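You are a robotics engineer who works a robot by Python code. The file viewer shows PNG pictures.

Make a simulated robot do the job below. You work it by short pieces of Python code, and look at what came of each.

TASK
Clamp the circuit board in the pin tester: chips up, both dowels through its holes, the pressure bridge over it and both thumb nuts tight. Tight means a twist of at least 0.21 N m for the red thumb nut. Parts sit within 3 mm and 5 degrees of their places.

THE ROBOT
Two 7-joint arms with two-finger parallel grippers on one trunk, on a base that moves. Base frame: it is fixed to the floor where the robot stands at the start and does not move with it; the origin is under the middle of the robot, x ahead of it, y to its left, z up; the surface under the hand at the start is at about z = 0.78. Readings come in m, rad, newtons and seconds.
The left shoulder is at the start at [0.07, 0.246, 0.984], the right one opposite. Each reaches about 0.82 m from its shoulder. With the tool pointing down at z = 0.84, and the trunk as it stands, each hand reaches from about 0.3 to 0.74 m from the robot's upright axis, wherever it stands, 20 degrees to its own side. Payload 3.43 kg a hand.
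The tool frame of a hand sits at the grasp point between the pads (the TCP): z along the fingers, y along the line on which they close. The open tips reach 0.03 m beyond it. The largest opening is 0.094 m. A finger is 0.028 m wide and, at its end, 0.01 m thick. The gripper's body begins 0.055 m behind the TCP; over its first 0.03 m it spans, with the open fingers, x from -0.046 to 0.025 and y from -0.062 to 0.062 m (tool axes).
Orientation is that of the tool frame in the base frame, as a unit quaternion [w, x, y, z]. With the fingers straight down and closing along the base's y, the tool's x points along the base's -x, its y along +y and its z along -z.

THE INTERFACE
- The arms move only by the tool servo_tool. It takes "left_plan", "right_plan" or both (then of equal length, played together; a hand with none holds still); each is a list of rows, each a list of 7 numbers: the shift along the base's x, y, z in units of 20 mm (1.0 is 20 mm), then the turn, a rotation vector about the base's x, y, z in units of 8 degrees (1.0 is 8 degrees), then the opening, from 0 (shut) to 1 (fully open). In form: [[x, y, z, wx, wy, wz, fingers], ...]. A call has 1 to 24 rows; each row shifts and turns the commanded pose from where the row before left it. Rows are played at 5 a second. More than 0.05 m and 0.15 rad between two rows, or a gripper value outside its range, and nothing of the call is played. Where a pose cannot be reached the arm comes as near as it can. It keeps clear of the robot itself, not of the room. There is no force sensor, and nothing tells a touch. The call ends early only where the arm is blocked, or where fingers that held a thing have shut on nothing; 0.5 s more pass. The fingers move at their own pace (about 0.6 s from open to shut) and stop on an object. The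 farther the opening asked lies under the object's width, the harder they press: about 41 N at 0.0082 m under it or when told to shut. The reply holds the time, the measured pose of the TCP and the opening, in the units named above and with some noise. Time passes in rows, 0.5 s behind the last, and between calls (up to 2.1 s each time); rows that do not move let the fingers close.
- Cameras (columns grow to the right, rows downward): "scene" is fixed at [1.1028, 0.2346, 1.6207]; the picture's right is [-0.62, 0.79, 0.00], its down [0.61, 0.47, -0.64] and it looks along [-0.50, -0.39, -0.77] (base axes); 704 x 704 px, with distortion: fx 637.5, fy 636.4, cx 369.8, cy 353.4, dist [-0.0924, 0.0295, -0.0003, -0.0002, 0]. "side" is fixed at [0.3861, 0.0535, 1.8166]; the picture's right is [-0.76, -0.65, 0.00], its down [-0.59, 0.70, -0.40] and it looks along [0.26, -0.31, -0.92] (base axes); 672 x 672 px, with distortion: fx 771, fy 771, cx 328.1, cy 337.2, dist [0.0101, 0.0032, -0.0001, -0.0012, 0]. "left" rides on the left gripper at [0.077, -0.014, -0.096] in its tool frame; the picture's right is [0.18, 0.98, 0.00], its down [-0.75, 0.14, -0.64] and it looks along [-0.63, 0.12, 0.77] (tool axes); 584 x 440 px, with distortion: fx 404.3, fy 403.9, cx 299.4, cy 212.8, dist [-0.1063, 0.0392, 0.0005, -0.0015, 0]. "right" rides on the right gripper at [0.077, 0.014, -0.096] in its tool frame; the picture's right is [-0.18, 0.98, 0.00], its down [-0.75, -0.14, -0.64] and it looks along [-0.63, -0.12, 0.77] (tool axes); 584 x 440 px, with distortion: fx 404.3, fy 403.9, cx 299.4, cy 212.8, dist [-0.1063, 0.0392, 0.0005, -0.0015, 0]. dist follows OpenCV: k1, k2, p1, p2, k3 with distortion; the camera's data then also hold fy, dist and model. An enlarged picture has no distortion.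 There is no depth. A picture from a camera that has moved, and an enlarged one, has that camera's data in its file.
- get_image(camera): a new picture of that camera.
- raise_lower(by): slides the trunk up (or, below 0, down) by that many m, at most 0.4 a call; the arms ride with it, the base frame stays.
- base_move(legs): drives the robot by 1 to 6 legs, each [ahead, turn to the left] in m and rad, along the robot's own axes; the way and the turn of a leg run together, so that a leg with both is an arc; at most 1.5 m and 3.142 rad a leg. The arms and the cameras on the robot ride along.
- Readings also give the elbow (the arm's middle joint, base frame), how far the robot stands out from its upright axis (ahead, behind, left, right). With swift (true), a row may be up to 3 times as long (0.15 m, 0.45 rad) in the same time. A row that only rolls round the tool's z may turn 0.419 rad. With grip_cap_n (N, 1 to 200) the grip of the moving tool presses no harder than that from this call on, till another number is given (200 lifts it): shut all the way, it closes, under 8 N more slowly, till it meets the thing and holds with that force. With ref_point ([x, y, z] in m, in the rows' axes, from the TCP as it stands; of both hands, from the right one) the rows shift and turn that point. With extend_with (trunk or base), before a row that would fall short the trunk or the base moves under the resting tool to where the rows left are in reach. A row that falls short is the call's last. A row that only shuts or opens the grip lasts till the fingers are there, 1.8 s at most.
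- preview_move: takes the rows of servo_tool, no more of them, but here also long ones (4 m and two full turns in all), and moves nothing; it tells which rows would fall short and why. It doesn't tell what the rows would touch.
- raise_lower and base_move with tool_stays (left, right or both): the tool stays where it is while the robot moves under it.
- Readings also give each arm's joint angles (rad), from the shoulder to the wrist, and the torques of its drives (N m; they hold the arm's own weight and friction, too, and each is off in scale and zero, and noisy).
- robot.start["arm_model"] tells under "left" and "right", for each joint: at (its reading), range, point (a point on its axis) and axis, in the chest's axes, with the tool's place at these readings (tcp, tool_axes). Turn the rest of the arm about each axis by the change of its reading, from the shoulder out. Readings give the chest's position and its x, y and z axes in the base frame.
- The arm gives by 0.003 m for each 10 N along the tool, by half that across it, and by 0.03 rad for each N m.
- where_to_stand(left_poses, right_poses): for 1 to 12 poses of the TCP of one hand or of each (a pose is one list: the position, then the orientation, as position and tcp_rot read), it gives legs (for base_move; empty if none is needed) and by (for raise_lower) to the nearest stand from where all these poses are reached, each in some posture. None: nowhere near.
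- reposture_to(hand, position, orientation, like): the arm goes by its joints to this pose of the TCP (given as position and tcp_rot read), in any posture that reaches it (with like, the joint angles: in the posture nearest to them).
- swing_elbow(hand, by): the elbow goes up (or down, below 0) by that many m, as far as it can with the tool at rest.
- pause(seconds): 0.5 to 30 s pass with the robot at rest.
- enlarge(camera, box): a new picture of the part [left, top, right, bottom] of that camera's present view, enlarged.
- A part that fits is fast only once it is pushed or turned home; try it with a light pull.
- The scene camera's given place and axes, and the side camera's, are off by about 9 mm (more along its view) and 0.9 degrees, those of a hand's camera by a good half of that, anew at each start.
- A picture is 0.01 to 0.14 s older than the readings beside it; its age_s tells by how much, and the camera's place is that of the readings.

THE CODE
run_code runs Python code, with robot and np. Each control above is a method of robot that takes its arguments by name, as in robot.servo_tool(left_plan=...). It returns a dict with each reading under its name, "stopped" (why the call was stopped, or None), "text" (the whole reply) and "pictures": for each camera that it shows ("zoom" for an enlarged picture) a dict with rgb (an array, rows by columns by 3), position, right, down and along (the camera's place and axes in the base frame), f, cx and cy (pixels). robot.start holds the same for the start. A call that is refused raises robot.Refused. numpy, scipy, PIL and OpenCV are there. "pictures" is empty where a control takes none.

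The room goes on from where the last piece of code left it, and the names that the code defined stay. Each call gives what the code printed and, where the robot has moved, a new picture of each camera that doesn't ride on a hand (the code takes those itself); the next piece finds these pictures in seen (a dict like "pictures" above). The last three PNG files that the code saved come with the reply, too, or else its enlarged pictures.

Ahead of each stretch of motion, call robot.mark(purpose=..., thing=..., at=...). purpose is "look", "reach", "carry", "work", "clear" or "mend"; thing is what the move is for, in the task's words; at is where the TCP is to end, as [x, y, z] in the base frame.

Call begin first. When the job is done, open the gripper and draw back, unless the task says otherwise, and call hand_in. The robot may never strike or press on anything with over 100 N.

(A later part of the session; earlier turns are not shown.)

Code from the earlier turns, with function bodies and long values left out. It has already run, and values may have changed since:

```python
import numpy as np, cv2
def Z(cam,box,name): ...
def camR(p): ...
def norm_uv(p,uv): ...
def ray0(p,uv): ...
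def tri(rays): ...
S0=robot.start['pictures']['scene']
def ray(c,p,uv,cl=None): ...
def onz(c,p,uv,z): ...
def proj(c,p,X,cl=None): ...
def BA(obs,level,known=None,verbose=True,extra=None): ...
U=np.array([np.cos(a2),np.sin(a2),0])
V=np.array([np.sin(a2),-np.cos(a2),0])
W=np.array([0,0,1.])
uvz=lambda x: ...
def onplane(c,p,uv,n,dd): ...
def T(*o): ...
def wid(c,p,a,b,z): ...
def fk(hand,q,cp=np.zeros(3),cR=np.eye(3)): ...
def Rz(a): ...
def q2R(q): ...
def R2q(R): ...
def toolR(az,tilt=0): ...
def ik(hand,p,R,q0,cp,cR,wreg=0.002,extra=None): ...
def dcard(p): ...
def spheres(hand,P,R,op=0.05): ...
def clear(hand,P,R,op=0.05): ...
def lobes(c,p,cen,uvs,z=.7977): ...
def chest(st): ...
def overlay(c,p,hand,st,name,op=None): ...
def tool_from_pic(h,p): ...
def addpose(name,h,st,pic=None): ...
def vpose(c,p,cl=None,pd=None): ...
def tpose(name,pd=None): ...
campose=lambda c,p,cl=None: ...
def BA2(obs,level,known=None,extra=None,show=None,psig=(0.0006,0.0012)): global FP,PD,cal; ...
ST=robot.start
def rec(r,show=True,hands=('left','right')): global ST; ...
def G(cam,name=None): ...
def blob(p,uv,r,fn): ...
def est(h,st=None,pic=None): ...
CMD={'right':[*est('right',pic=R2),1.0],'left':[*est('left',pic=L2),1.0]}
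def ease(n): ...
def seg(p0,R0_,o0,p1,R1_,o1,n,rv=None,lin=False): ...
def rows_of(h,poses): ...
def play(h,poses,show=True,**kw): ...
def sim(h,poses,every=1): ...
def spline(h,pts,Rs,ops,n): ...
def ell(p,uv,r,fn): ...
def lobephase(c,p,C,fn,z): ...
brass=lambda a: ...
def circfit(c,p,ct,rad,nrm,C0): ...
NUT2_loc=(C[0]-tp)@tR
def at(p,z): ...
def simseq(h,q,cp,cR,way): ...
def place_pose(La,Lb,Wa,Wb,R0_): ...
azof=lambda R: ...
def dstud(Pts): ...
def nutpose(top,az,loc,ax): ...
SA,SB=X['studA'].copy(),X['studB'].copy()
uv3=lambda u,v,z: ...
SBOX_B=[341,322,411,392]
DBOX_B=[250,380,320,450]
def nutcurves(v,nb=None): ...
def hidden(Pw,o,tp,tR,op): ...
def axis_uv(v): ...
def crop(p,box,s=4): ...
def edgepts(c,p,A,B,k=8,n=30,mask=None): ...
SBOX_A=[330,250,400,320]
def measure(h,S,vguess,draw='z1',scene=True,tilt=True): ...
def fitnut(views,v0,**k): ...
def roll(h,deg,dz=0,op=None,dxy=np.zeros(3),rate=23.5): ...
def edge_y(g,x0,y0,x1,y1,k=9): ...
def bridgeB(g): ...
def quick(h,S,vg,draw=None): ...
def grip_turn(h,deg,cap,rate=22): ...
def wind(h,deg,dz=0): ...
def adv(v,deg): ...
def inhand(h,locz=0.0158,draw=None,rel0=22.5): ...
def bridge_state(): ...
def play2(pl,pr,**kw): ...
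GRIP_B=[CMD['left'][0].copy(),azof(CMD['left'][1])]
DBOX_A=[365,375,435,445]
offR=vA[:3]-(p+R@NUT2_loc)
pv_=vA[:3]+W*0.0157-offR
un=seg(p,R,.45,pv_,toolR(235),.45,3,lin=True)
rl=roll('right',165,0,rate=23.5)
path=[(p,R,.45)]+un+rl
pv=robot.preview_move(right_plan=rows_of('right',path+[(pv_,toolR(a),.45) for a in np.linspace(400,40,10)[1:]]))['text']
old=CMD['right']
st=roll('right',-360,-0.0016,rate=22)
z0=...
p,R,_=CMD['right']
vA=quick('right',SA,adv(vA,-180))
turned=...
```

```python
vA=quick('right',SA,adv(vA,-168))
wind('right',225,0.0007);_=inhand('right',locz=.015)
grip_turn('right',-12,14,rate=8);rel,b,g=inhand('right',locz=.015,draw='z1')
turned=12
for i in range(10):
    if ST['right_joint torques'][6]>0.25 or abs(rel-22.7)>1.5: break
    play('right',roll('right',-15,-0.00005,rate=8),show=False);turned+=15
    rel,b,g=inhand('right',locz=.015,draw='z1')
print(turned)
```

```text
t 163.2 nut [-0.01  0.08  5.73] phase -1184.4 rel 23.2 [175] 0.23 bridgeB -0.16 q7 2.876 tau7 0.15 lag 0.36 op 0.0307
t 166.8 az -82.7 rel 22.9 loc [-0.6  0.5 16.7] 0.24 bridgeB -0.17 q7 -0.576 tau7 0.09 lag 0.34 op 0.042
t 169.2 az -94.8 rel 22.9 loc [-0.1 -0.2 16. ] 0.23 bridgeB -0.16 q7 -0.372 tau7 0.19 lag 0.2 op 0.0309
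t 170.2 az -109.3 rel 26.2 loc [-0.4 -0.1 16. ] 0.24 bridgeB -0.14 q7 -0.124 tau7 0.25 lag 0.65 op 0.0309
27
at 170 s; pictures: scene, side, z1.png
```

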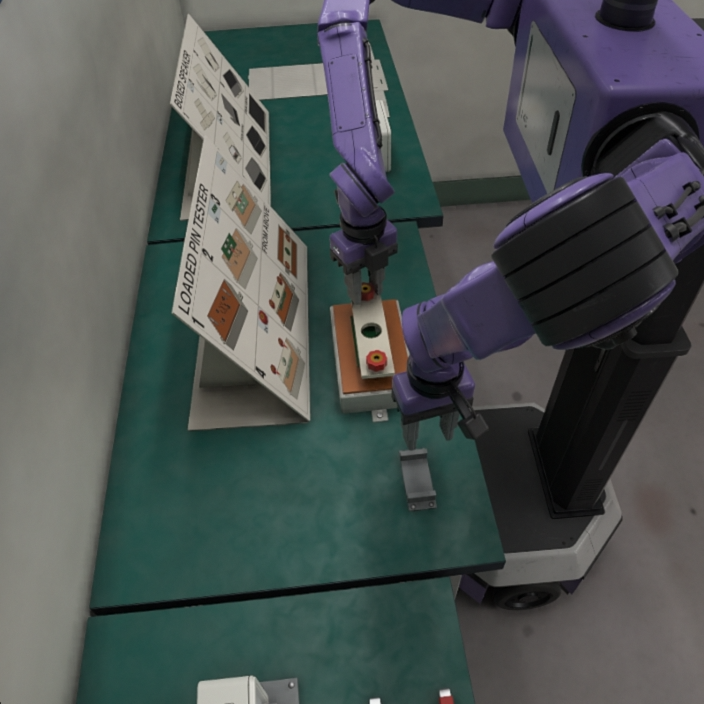

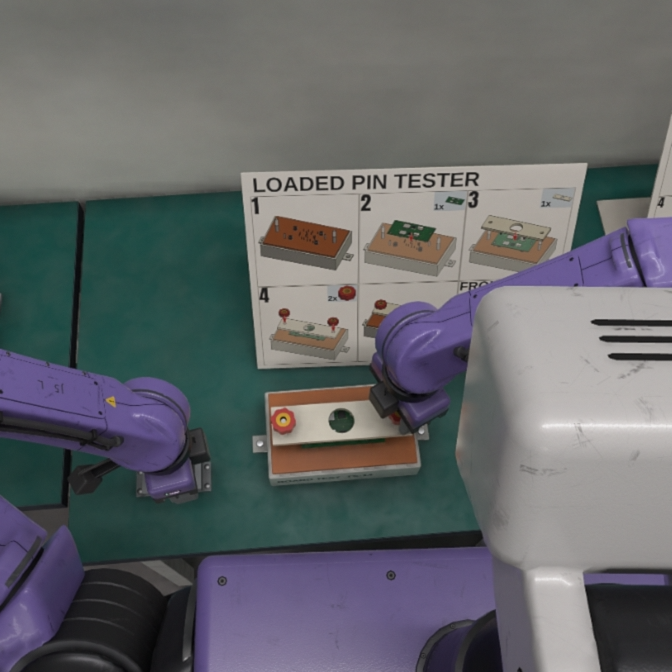

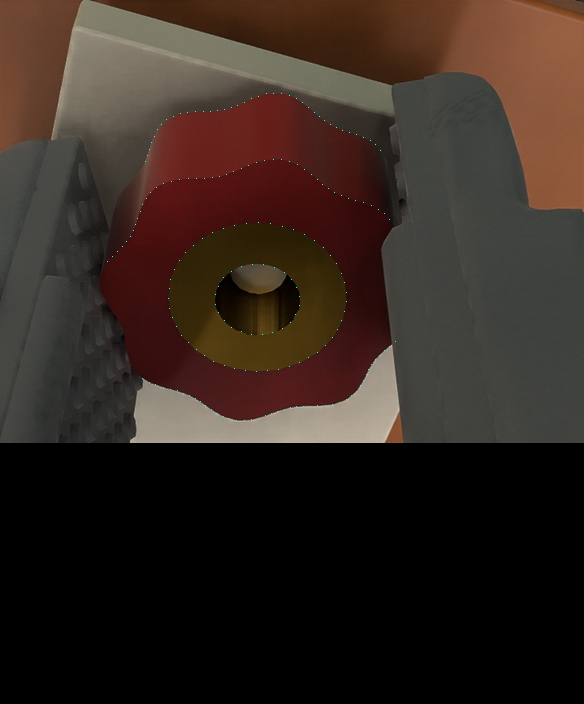

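```python
p,R,_=CMD['right']
play('right',[(p,R,0),(p,R,0)]+roll('right',-10,0,rate=6),grip_cap_n=32,show=False)
rel0=rel;rel,b,g=inhand('right',locz=.016,draw='z1',rel0=rel0);turned=10
for i in range(5):
    if ST['right_joint torques'][6]>=0.41 or abs(rel-rel0)>3: break
    play('right',roll('right',-8,-0.00003,rate=7.5),show=False);turned+=8
    rel0=rel;rel,b,g=inhand('right',locz=.016,draw='z1',rel0=rel0)
print(turned)
```

```text
t 171.5 az -119.0 rel 28.6 loc [-0.4 -0.2 16. ] 0.22 bridgeB -0.13 q7 0.037 tau7 0.37 lag 0.99 op 0.0307
t 172.4 az -127.5 rel 37.0 loc [-0.4 -0.2 16. ] 0.24 bridgeB -0.14 q7 0.178 tau7 0.21 lag 0.47 op 0.0295
18
at 172 s; pictures: scene, side, z1.png
```

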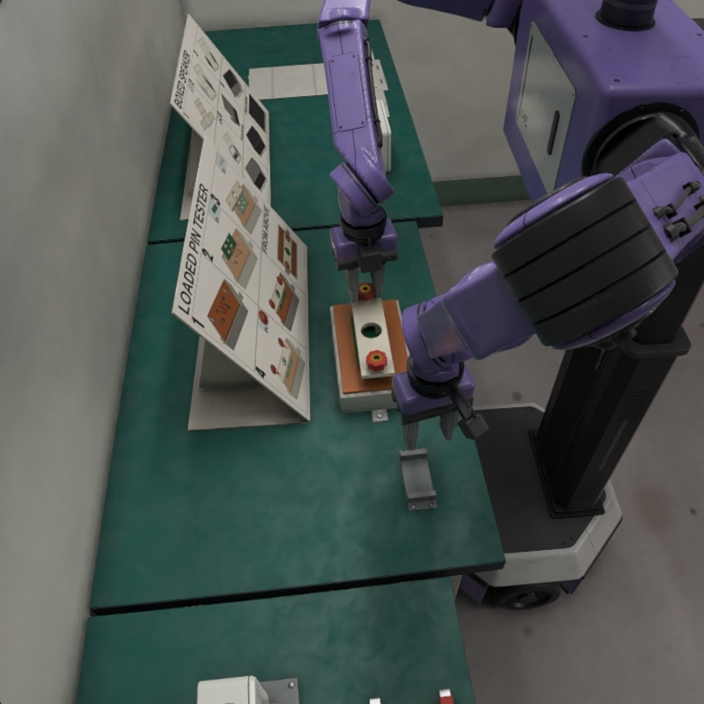

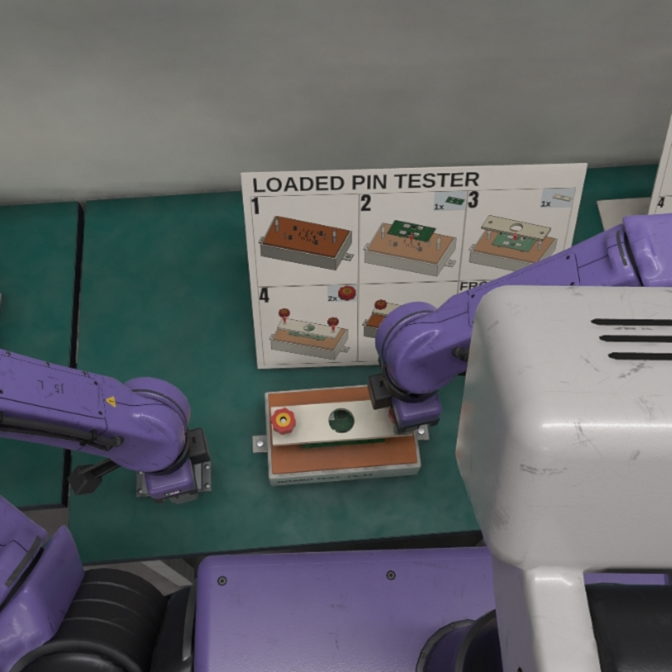

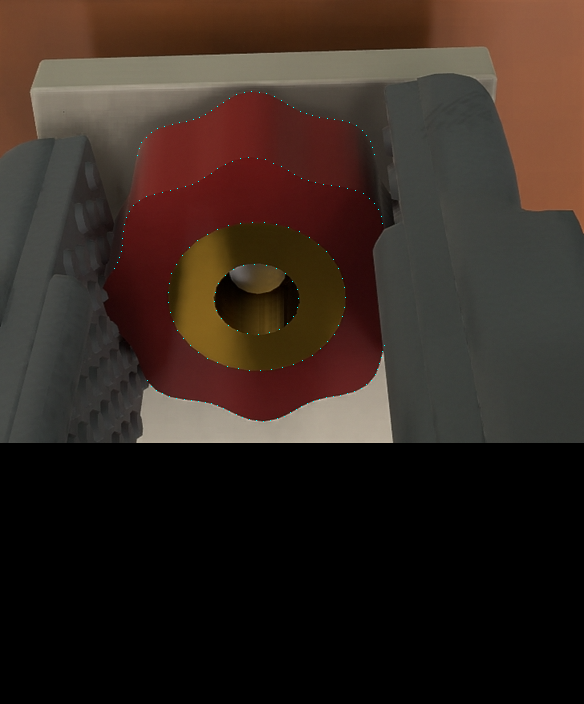

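```python
for i,stp in enumerate([9,4,4,4,4,4]):
    play('right',roll('right',-stp,0,rate=7.5),show=False)
    guess=rel+(stp*.8 if i==0 else 1.5)
    rel,b,g=inhand('right',locz=.016,draw='z1',rel0=guess)
    vA=quick('right',SA,np.r_[SA+W*.0056,0,0,np.radians(-91) if i==0 else vA[5]-.03])
    if ST['right_joint torques'][6]>=0.43: break
```

```text
t 173.6 az -136.3 rel 44.2 loc [-0.2 -0.2 16.1] 0.24 bridgeB -0.13 q7 0.326 tau7 0.34 lag 0.66 op 0.0284
t 173.6 nut [-0.01  0.07  5.65] phase -91.9 rel 44.4 [192] 0.24 bridgeB -0.13 q7 0.326 tau7 0.34 lag 0.69 op 0.0284
t 174.4 az -140.0 rel 44.5 loc [-0.2 -0.2 16. ] 0.24 bridgeB -0.12 q7 0.386 tau7 0.5 lag 1.0 op 0.0284
t 174.4 nut [-0.01  0.08  5.65] phase -95.0 rel 45.0 [198] 0.23 bridgeB -0.12 q7 0.386 tau7 0.5 lag 0.99 op 0.0284
at 174 s; pictures: scene, side, z1.png
```

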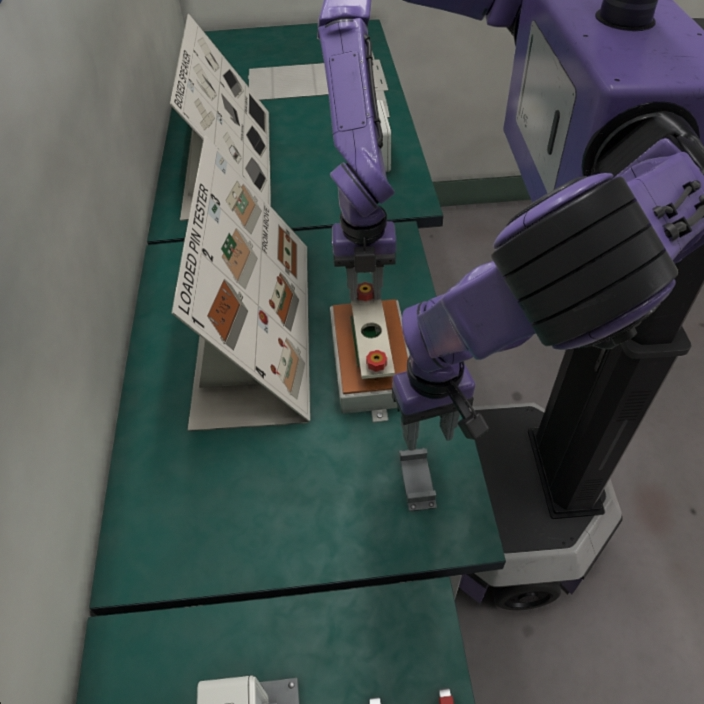

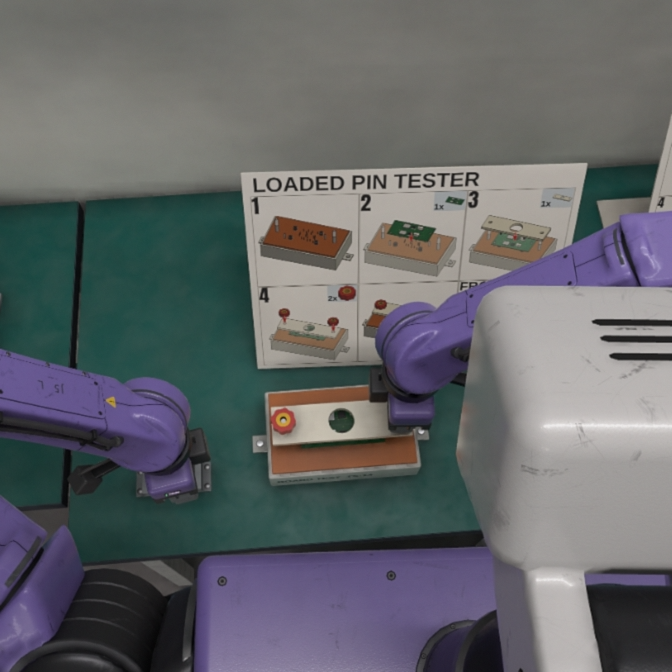

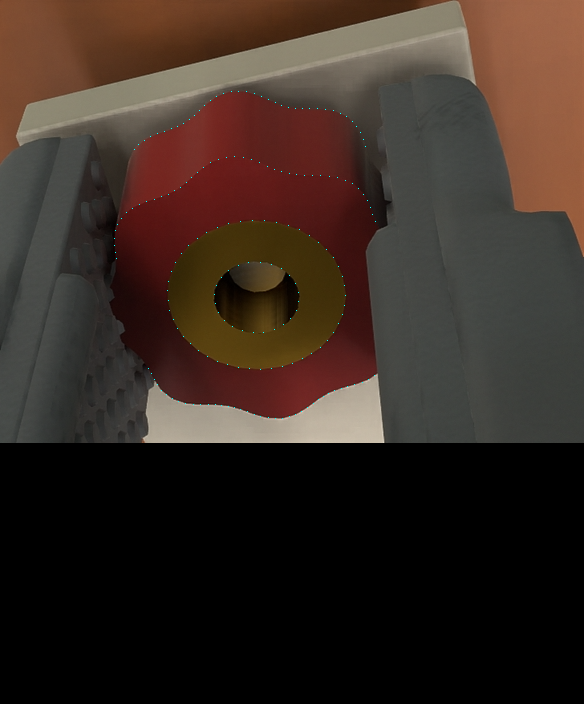

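```python
phA=vA[5]
p,R,_=CMD['right'];restR=uv3(0.0,0.52,0.965)
robot.mark(purpose='clear',thing='red thumb nut on the far stud',at=[float(a) for a in restR])
play('right',[(p,R,.5)],show=False);print('open tau7',ST['right_joint torques'][6],ST['right_opening'])
pathR=spline('right',[p+W*0.028,p+W*0.052-U*0.06,restR],[R]*3,[.55,.7,1.0],14)
pl,Rl,_=CMD['left'];tB=GRIP_B[0].copy();RB2=toolR(77.9)
pathL=spline('left',[at(pl,.918)-U*.045+V*.02,tB+W*.03+U*.025-V*.008,tB+W*.02,tB],[toolR(64),RB2,RB2,RB2],[.5,.5,.5,.46],14)
pv=robot.preview_move(left_plan=rows_of('left',pathL),right_plan=rows_of('right',pathR))['text'];print(pv);assert pv.startswith('every')
print(min(np.linalg.norm(a[0]-b[0]) for a,b in zip(pathL,pathR)))
f2_=np.array([[x,y,.03] for x in(-.014,-.007,0,.007,.014) for y in(-.033,-.0215,.0215,.033)])
dn=lambda P:np.hypot(np.linalg.norm((P-SB)[:,:2],axis=1).clip(.016)-.016,(P[:,2]-SB[2]-.0057).clip(0)).min()
print(np.round([dn(q+f2_@R_.T) for q,R_,o in pathL],4));assert min(dn(q+f2_@R_.T) for q,R_,o in pathL)>0.005
robot.mark(purpose='reach',thing='red thumb nut on the near stud',at=[float(a) for a in tB])
play2(pathL,pathR)
rel,b,g=inhand('left',locz=.0155,draw='z1',rel0=44.5)
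vB=quick('left',SB,np.r_[SB+W*.0057,0,0,np.radians(-12.6)],'z2')
```

```text
open tau7 0.0 0.0473
every row is in reach
0.26803712116889644
[0.1041 0.0971 0.0884 0.0782 0.0671 0.0555 0.0404 0.0266 0.0176 0.0154 0.0112 0.0062 0.0045 0.0045]
Traceback (most recent call last):
  File "code72", line 13, in <module>
    print(np.round([dn(q+f2_@R_.T) for q,R_,o in pathL],4));assert min(dn(q+f2_@R_.T) for q,R_,o in pathL)>0.005
                                                                   ^^^^^^^^^^^^^^^^^^^^^^^^^^^^^^^^^^^^^^^^^^^^^
AssertionError
at 175 s; pictures: scene, side
```

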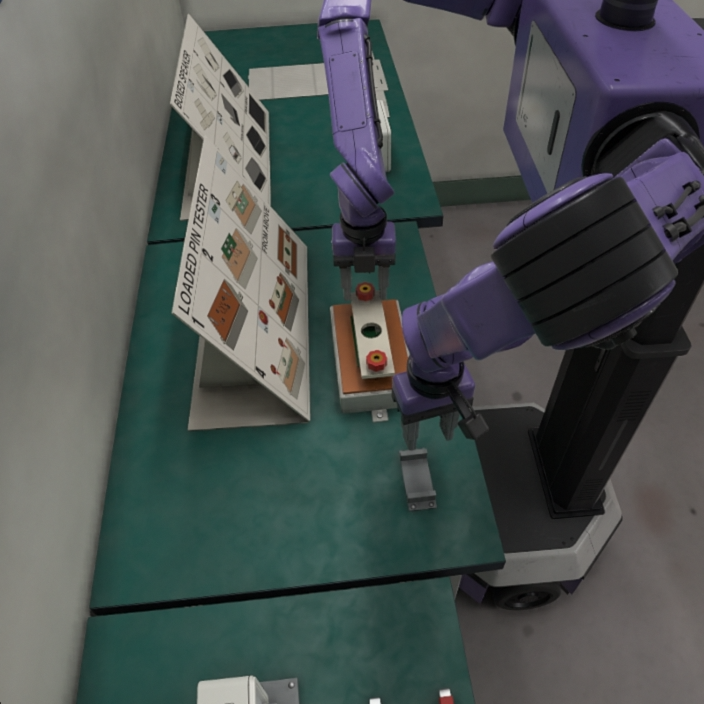

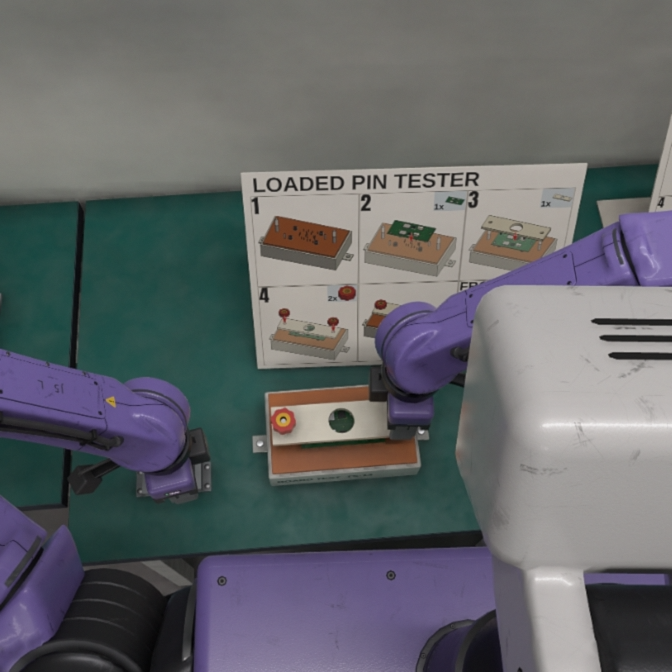

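```python
robot.mark(purpose='reach',thing='red thumb nut on the near stud',at=[float(a) for a in tB])
play2(pathL,pathR)
rel,b,g=inhand('left',locz=.0155,draw='z1',rel0=44.5)
vB=quick('left',SB,np.r_[SB+W*.0057,0,0,np.radians(-12.6)],'z2')
```

```text
t 178.2 base [0.2836, 0.0372, -0.838] chest [0.2832, 0.0373, 1.2386]
left [0.6178, -0.1394, 0.8985] [0.001, 0.777, 0.629, -0.002] op 0.0439 q [2.084, 0.375, 0.56, 2.189, -1.372, -0.766, 0.815] tau [15.86, -0.62, 6.45, -0.71, -0.09, 0.01, -0.01] elb [0.5501 0.5077 1.3512]
right [0.3631, -0.3719, 0.9635] [0.002, -0.336, 0.942, -0.001] op 0.0942 q [2.218, 0.951, 0.599, 2.342, -1.262, -1.203, 0.023] tau [11.11, -3.92, 6.16, 0.11, 0.13, -0.08, 0.07] elb [-0.2547  0.3811  1.3302]
t 178.2 az 77.9 rel 44.6 loc [ 0.6 -0.8 16. ] 0.24 bridgeB -0.1 q7 0.815 tau7 -0.01 lag 0.04 op 0.0439
t 178.2 nut [-0.01  0.05  5.76] phase -12.4 rel 44.6 [176] 0.24 bridgeB -0.11 q7 0.815 tau7 -0.01 lag 0.08 op 0.0439
at 178 s; pictures: scene, side, z1.png, z2.png
```

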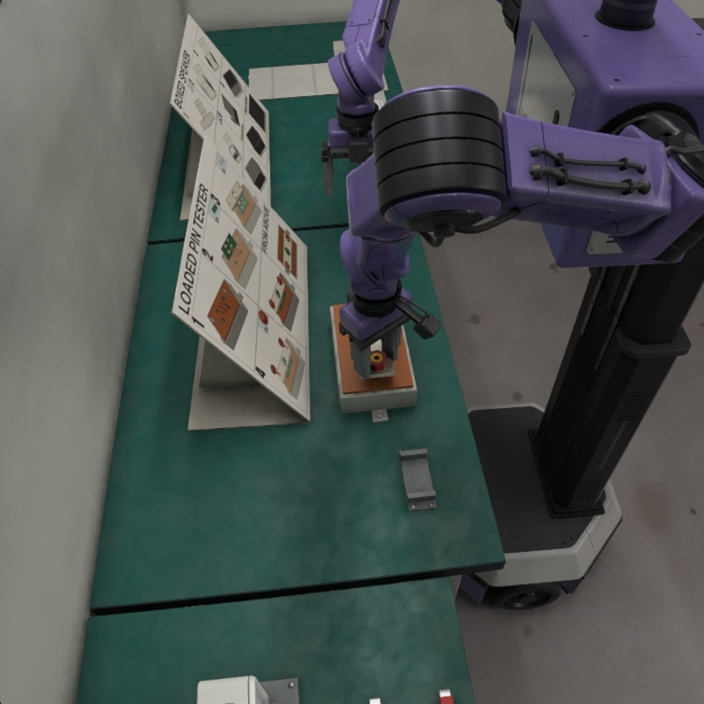

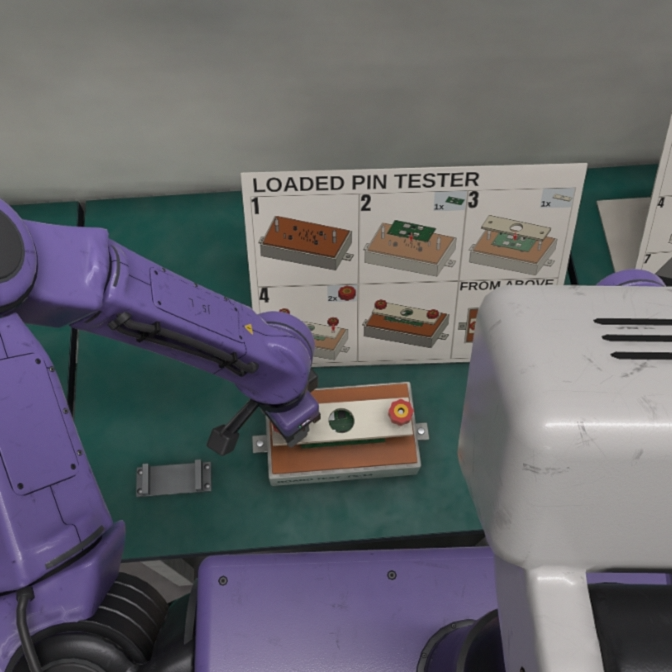

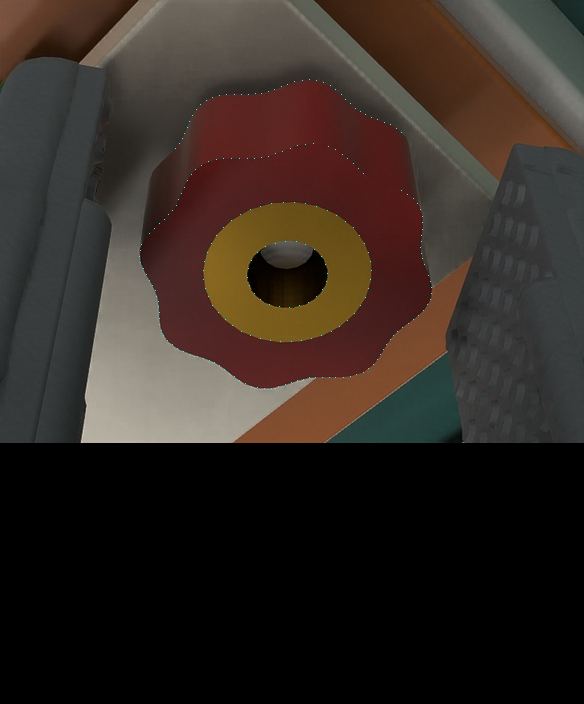

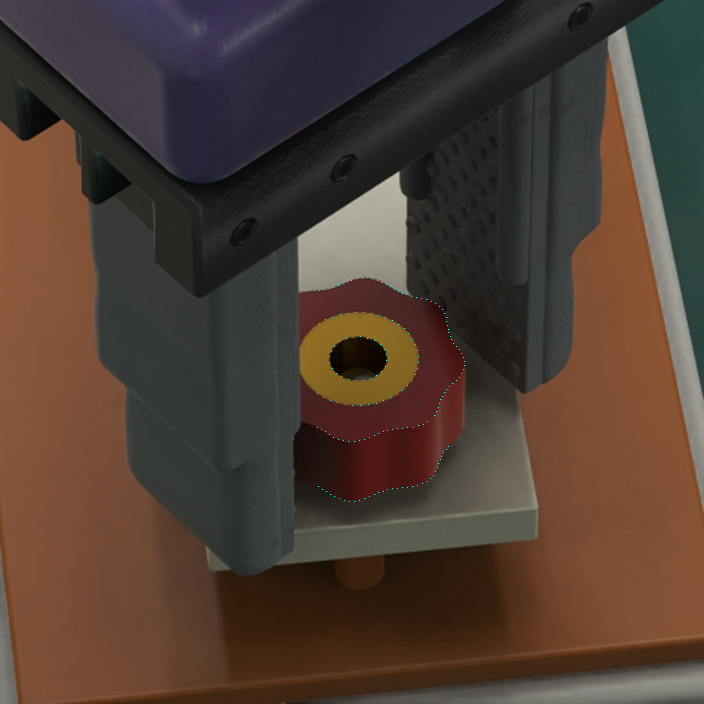

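```python
p,R,_=CMD['left'];p=p+R@np.array([0.0005,-0.0007,0])
old=CMD['left'];CMD['left']=[p,R,0];st=roll('left',-6,0,rate=7.5);CMD['left']=old
robot.mark(purpose='work',thing='red thumb nut on the near stud',at=[float(a) for a in p])
play('left',[(p,R,.42),(p,R,0),(p,R,0),(p,R,0)]+st,grip_cap_n=32,show=False)
vB=quick('left',SB,adv(vB,-5),'z2');turned=6
for i in range(12):
    t=-ST['left_joint torques'][6]
    if t>=0.40: break
    stp=12 if t<0.14 else 7 if t<0.22 else 4 if t<0.32 else 3
    play('left',roll('left',-stp,-0.00125*stp/360,rate=7.5),show=False);turned+=stp
    vB=quick('left',SB,adv(vB,-stp*.9),'z2')
print(turned)
```

```text
t 180.5 nut [-0.    0.04  5.76] phase -16.9 rel 0.2 [100] 0.24 bridgeB -0.13 q7 0.733 tau7 -0.37 lag 0.95 op 0.0284
t 181.2 nut [-0.    0.02  5.75] phase -19.7 rel 0.4 [107] 0.24 bridgeB -0.13 q7 0.689 tau7 -0.35 lag 0.99 op 0.0284
t 181.8 nut [-0.    0.03  5.74] phase -22.2 rel 0.6 [116] 0.25 bridgeB -0.14 q7 0.646 tau7 -0.3 lag 1.26 op 0.0283
t 182.6 nut [-0.    0.03  5.74] phase -25.8 rel 0.8 [132] 0.25 bridgeB -0.14 q7 0.579 tau7 -0.48 lag 1.44 op 0.0284
16
at 183 s; pictures: scene, side, z2.png
```

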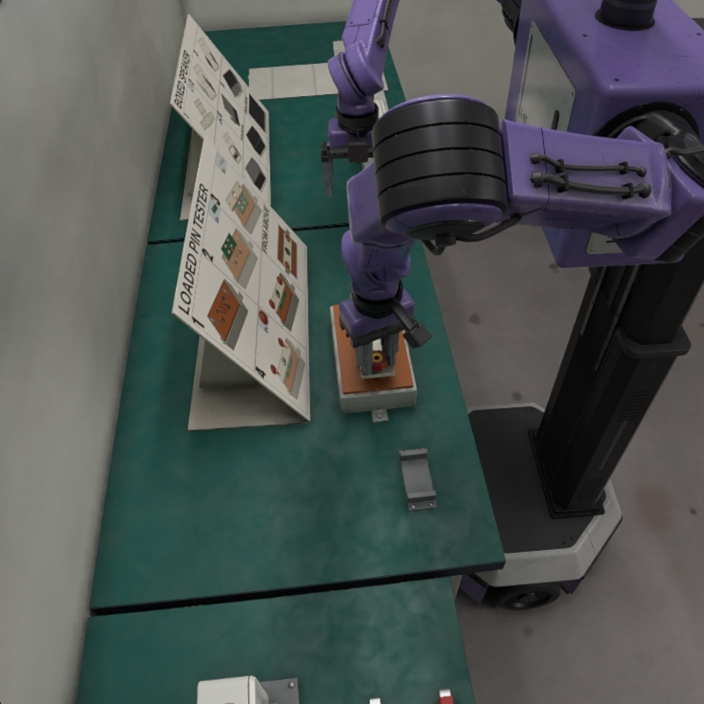

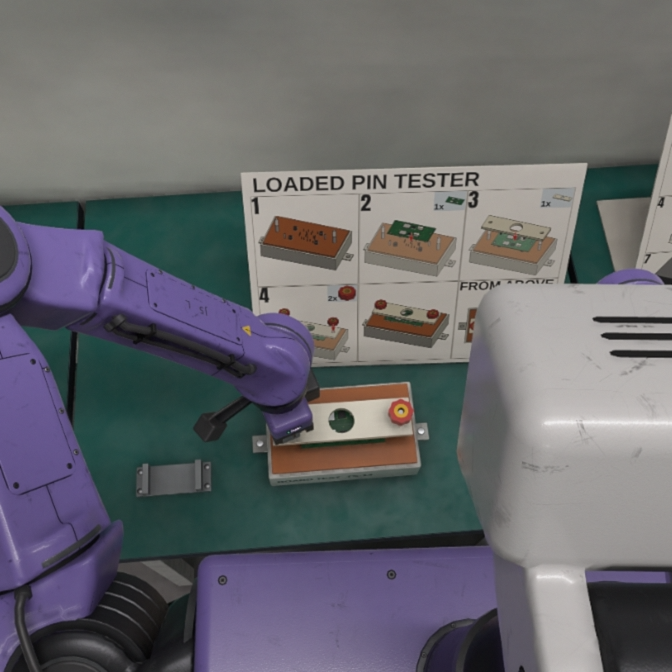

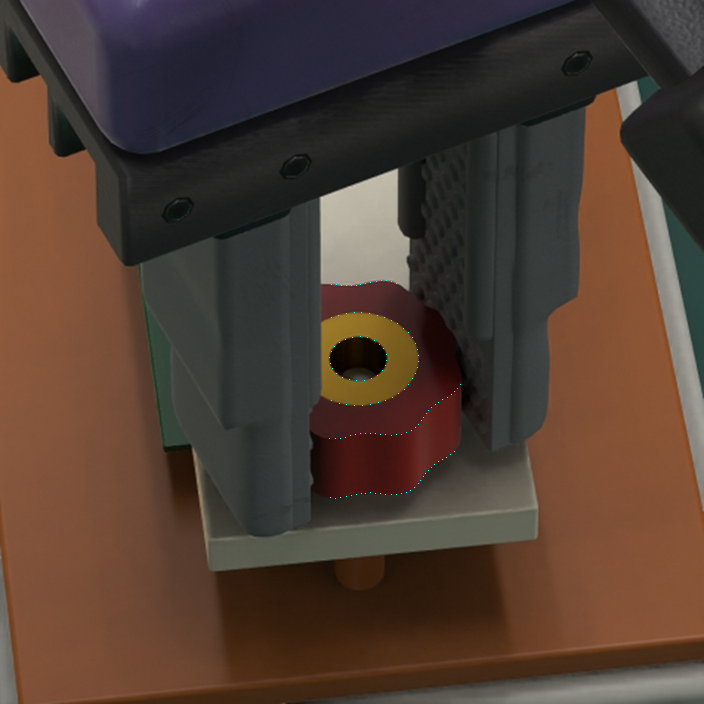

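```python
p,R,_=CMD['left'];restL=uv3(.54,.495,.93)
robot.mark(purpose='clear',thing='red thumb nut on the near stud',at=[float(a) for a in restL])
CMD['left'][2]=.5
path=[(p,R,.5)]+spline('left',[p+W*.028,p+W*.042+U*.055-V*.005,restL],[R]*3,[.55,.7,1.0],12)
pv=robot.preview_move(left_plan=rows_of('left',path))['text'];print(pv);assert pv.startswith('every')
play('left',path)
def final():
    for nm,S,sb,db,ph in(('A',SA,SBOX_A,DBOX_A,phA),('B',SB,SBOX_B,DBOX_B,vB[5])):
        gs=robot.enlarge(camera='scene',box=sb)['pictures']['zoom'];gd=robot.enlarge(camera='side',box=db)['pictures']['zoom']
        v,n,e=fitnut([('scene',gs),('side',gd)],np.r_[S+W*.0057,0,0,ph]);print(nm,uvz(v[:3]-S)*1000,axis_uv(v),'phase',round(np.degrees(v[5]),1),'was',round(np.degrees(ph),1),n,e)
final();bridge_state()
Z('scene',[305,272,445,412],'z1');Z('side',[250,350,435,495],'z2');_=Z('side',[292,415,392,465],'z3')
```

```text
every row is in reach
t 185.9 base [0.2836, 0.0372, -0.838] chest [0.2844, 0.0383, 1.2385]
left [0.7318, 0.0249, 0.9293] [0.001, 0.858, 0.513, -0.003] op 0.0912 q [2.758, 1.035, -0.22, 2.421, -1.463, -0.899, -0.037] tau [8.93, -8.1, 6.86, 0.0, -0.03, -0.2, 0.04] elb [0.7186 0.3435 1.3635]
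  err mm [-0.   0.4 -0.9] deg [-0.28  0.24 -0.15]
A [0.0045 0.0206 5.6867] [ 0.14 -0.04] phase -95.5 was -95.0 [248, 242] 0.25
B [ 0.0412 -0.0155  5.7481] [-0.02 -0.  ] phase -26.3 was -25.8 [242, 243] 0.26
scene B end px 0.51 0.74 | side far edge A 0.99 near A 1.04 board 0.28
at 186 s; pictures: scene, side, z1.png, z2.png, z3.png
```

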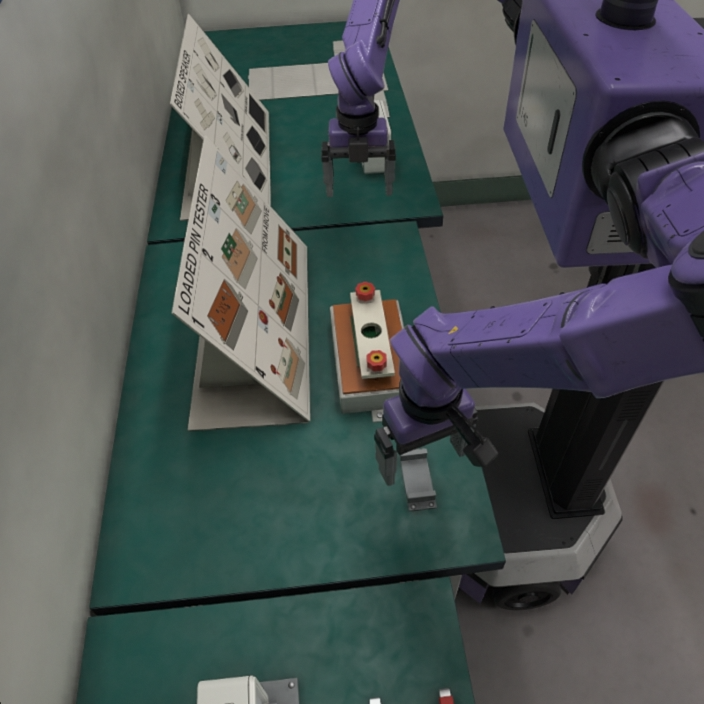

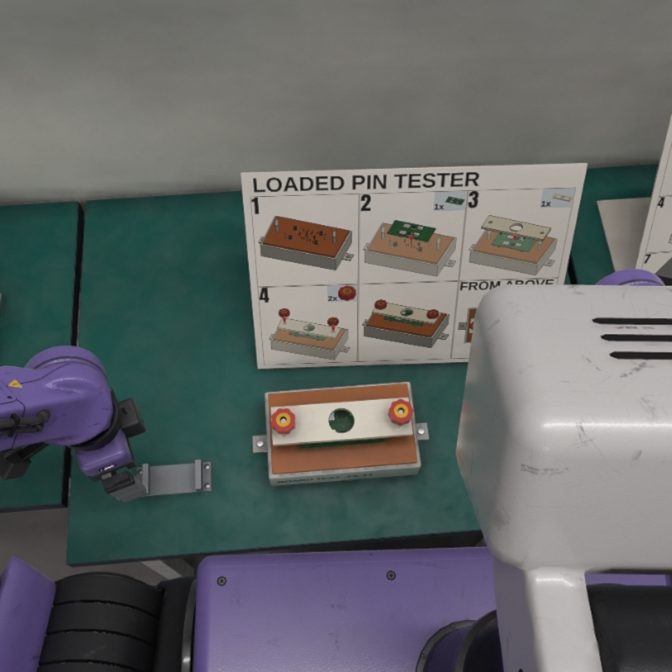

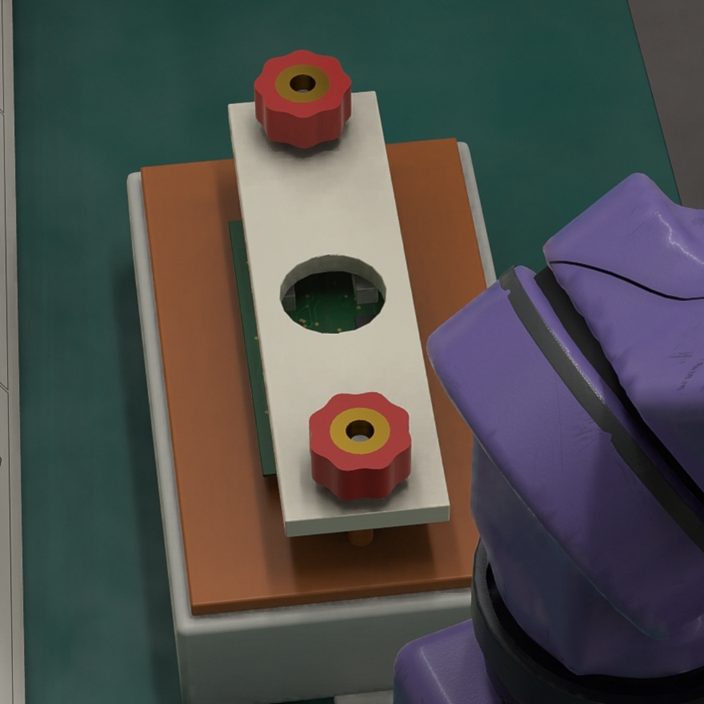

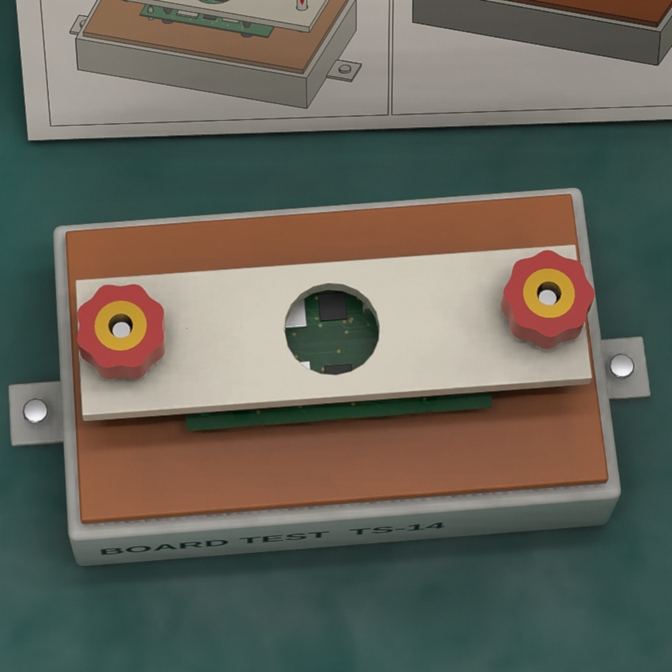

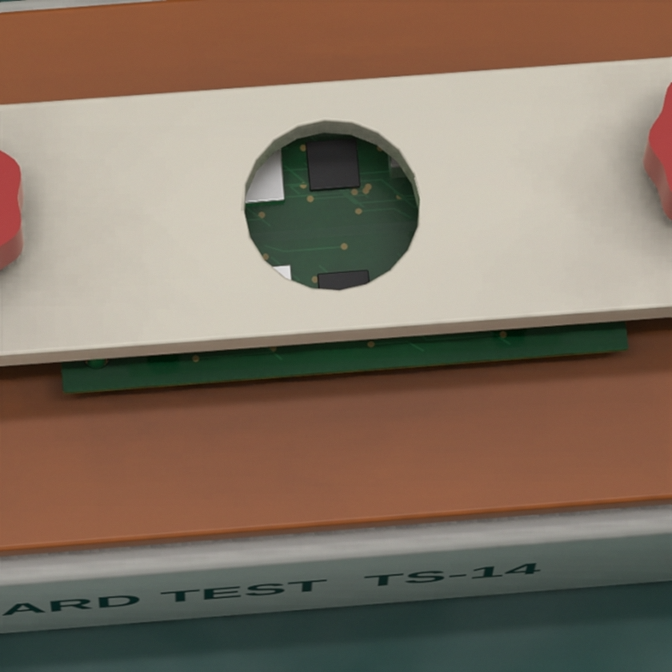

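```python
rec(robot.pause(seconds=1.5),show=False);final()
now=G('scene');a=cv2.cvtColor(S0['rgb'][140:430,170:315],cv2.COLOR_RGB2GRAY).astype(np.float32);b=cv2.cvtColor(now['rgb'][140:430,170:315],cv2.COLOR_RGB2GRAY).astype(np.float32)
print('card shift px',cv2.phaseCorrelate(a[:288,:144],b[:288,:144]))
_=Z('side',[250,350,435,495],'z1')
```

```text
A [0.0034 0.0228 5.6845] [ 0.13 -0.05] phase -95.5 was -95.0 [248, 242] 0.25
B [ 0.041  -0.0178  5.7486] [-0.03 -0.  ] phase -26.3 was -25.8 [242, 243] 0.26
card shift px ((0.002311363872962602, -0.012012287324608906), 0.9862087556609401)
at 187 s; pictures: scene, side, z1.png
```

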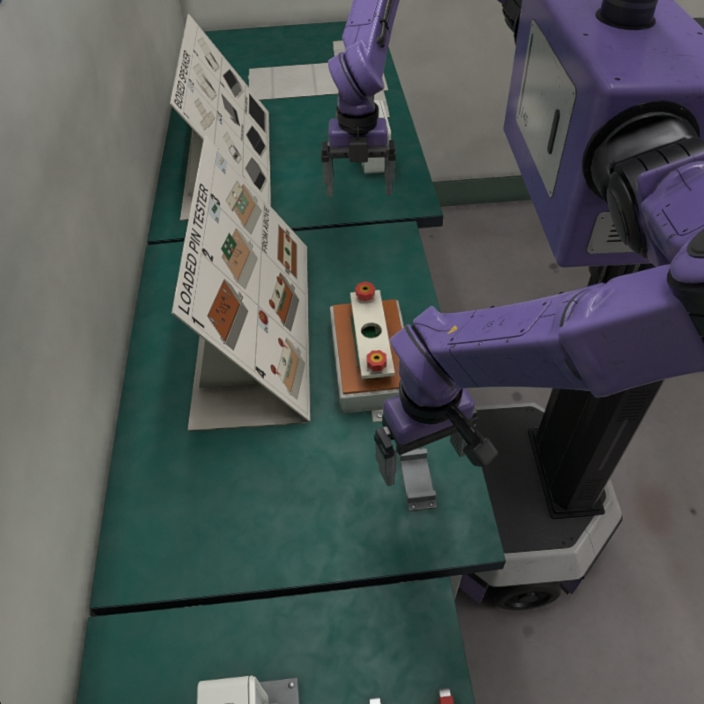

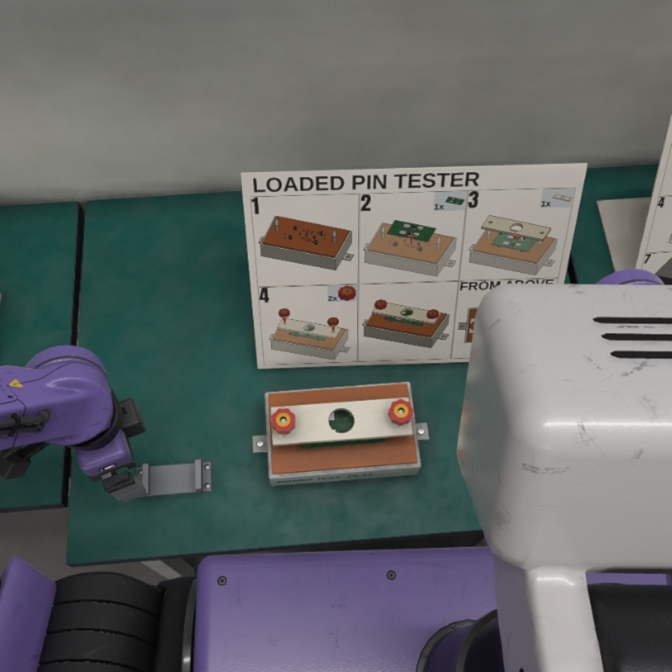

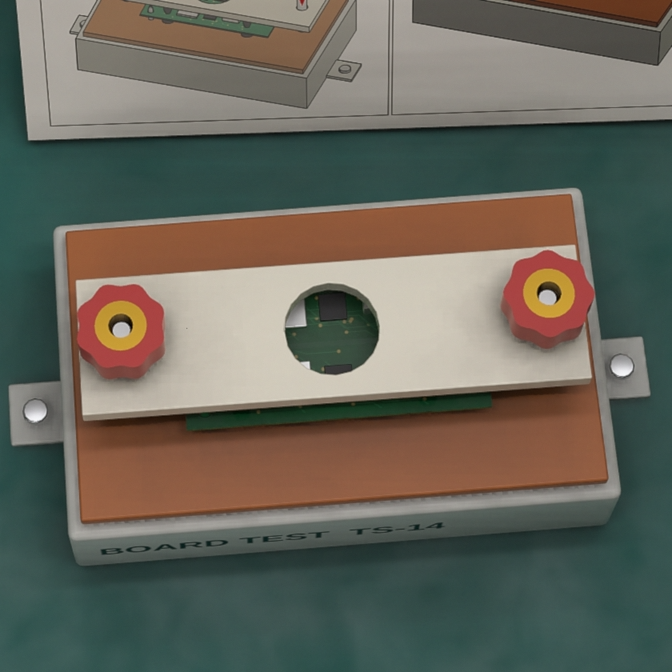

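Request:
hand_in()

```text
Handed in.
```

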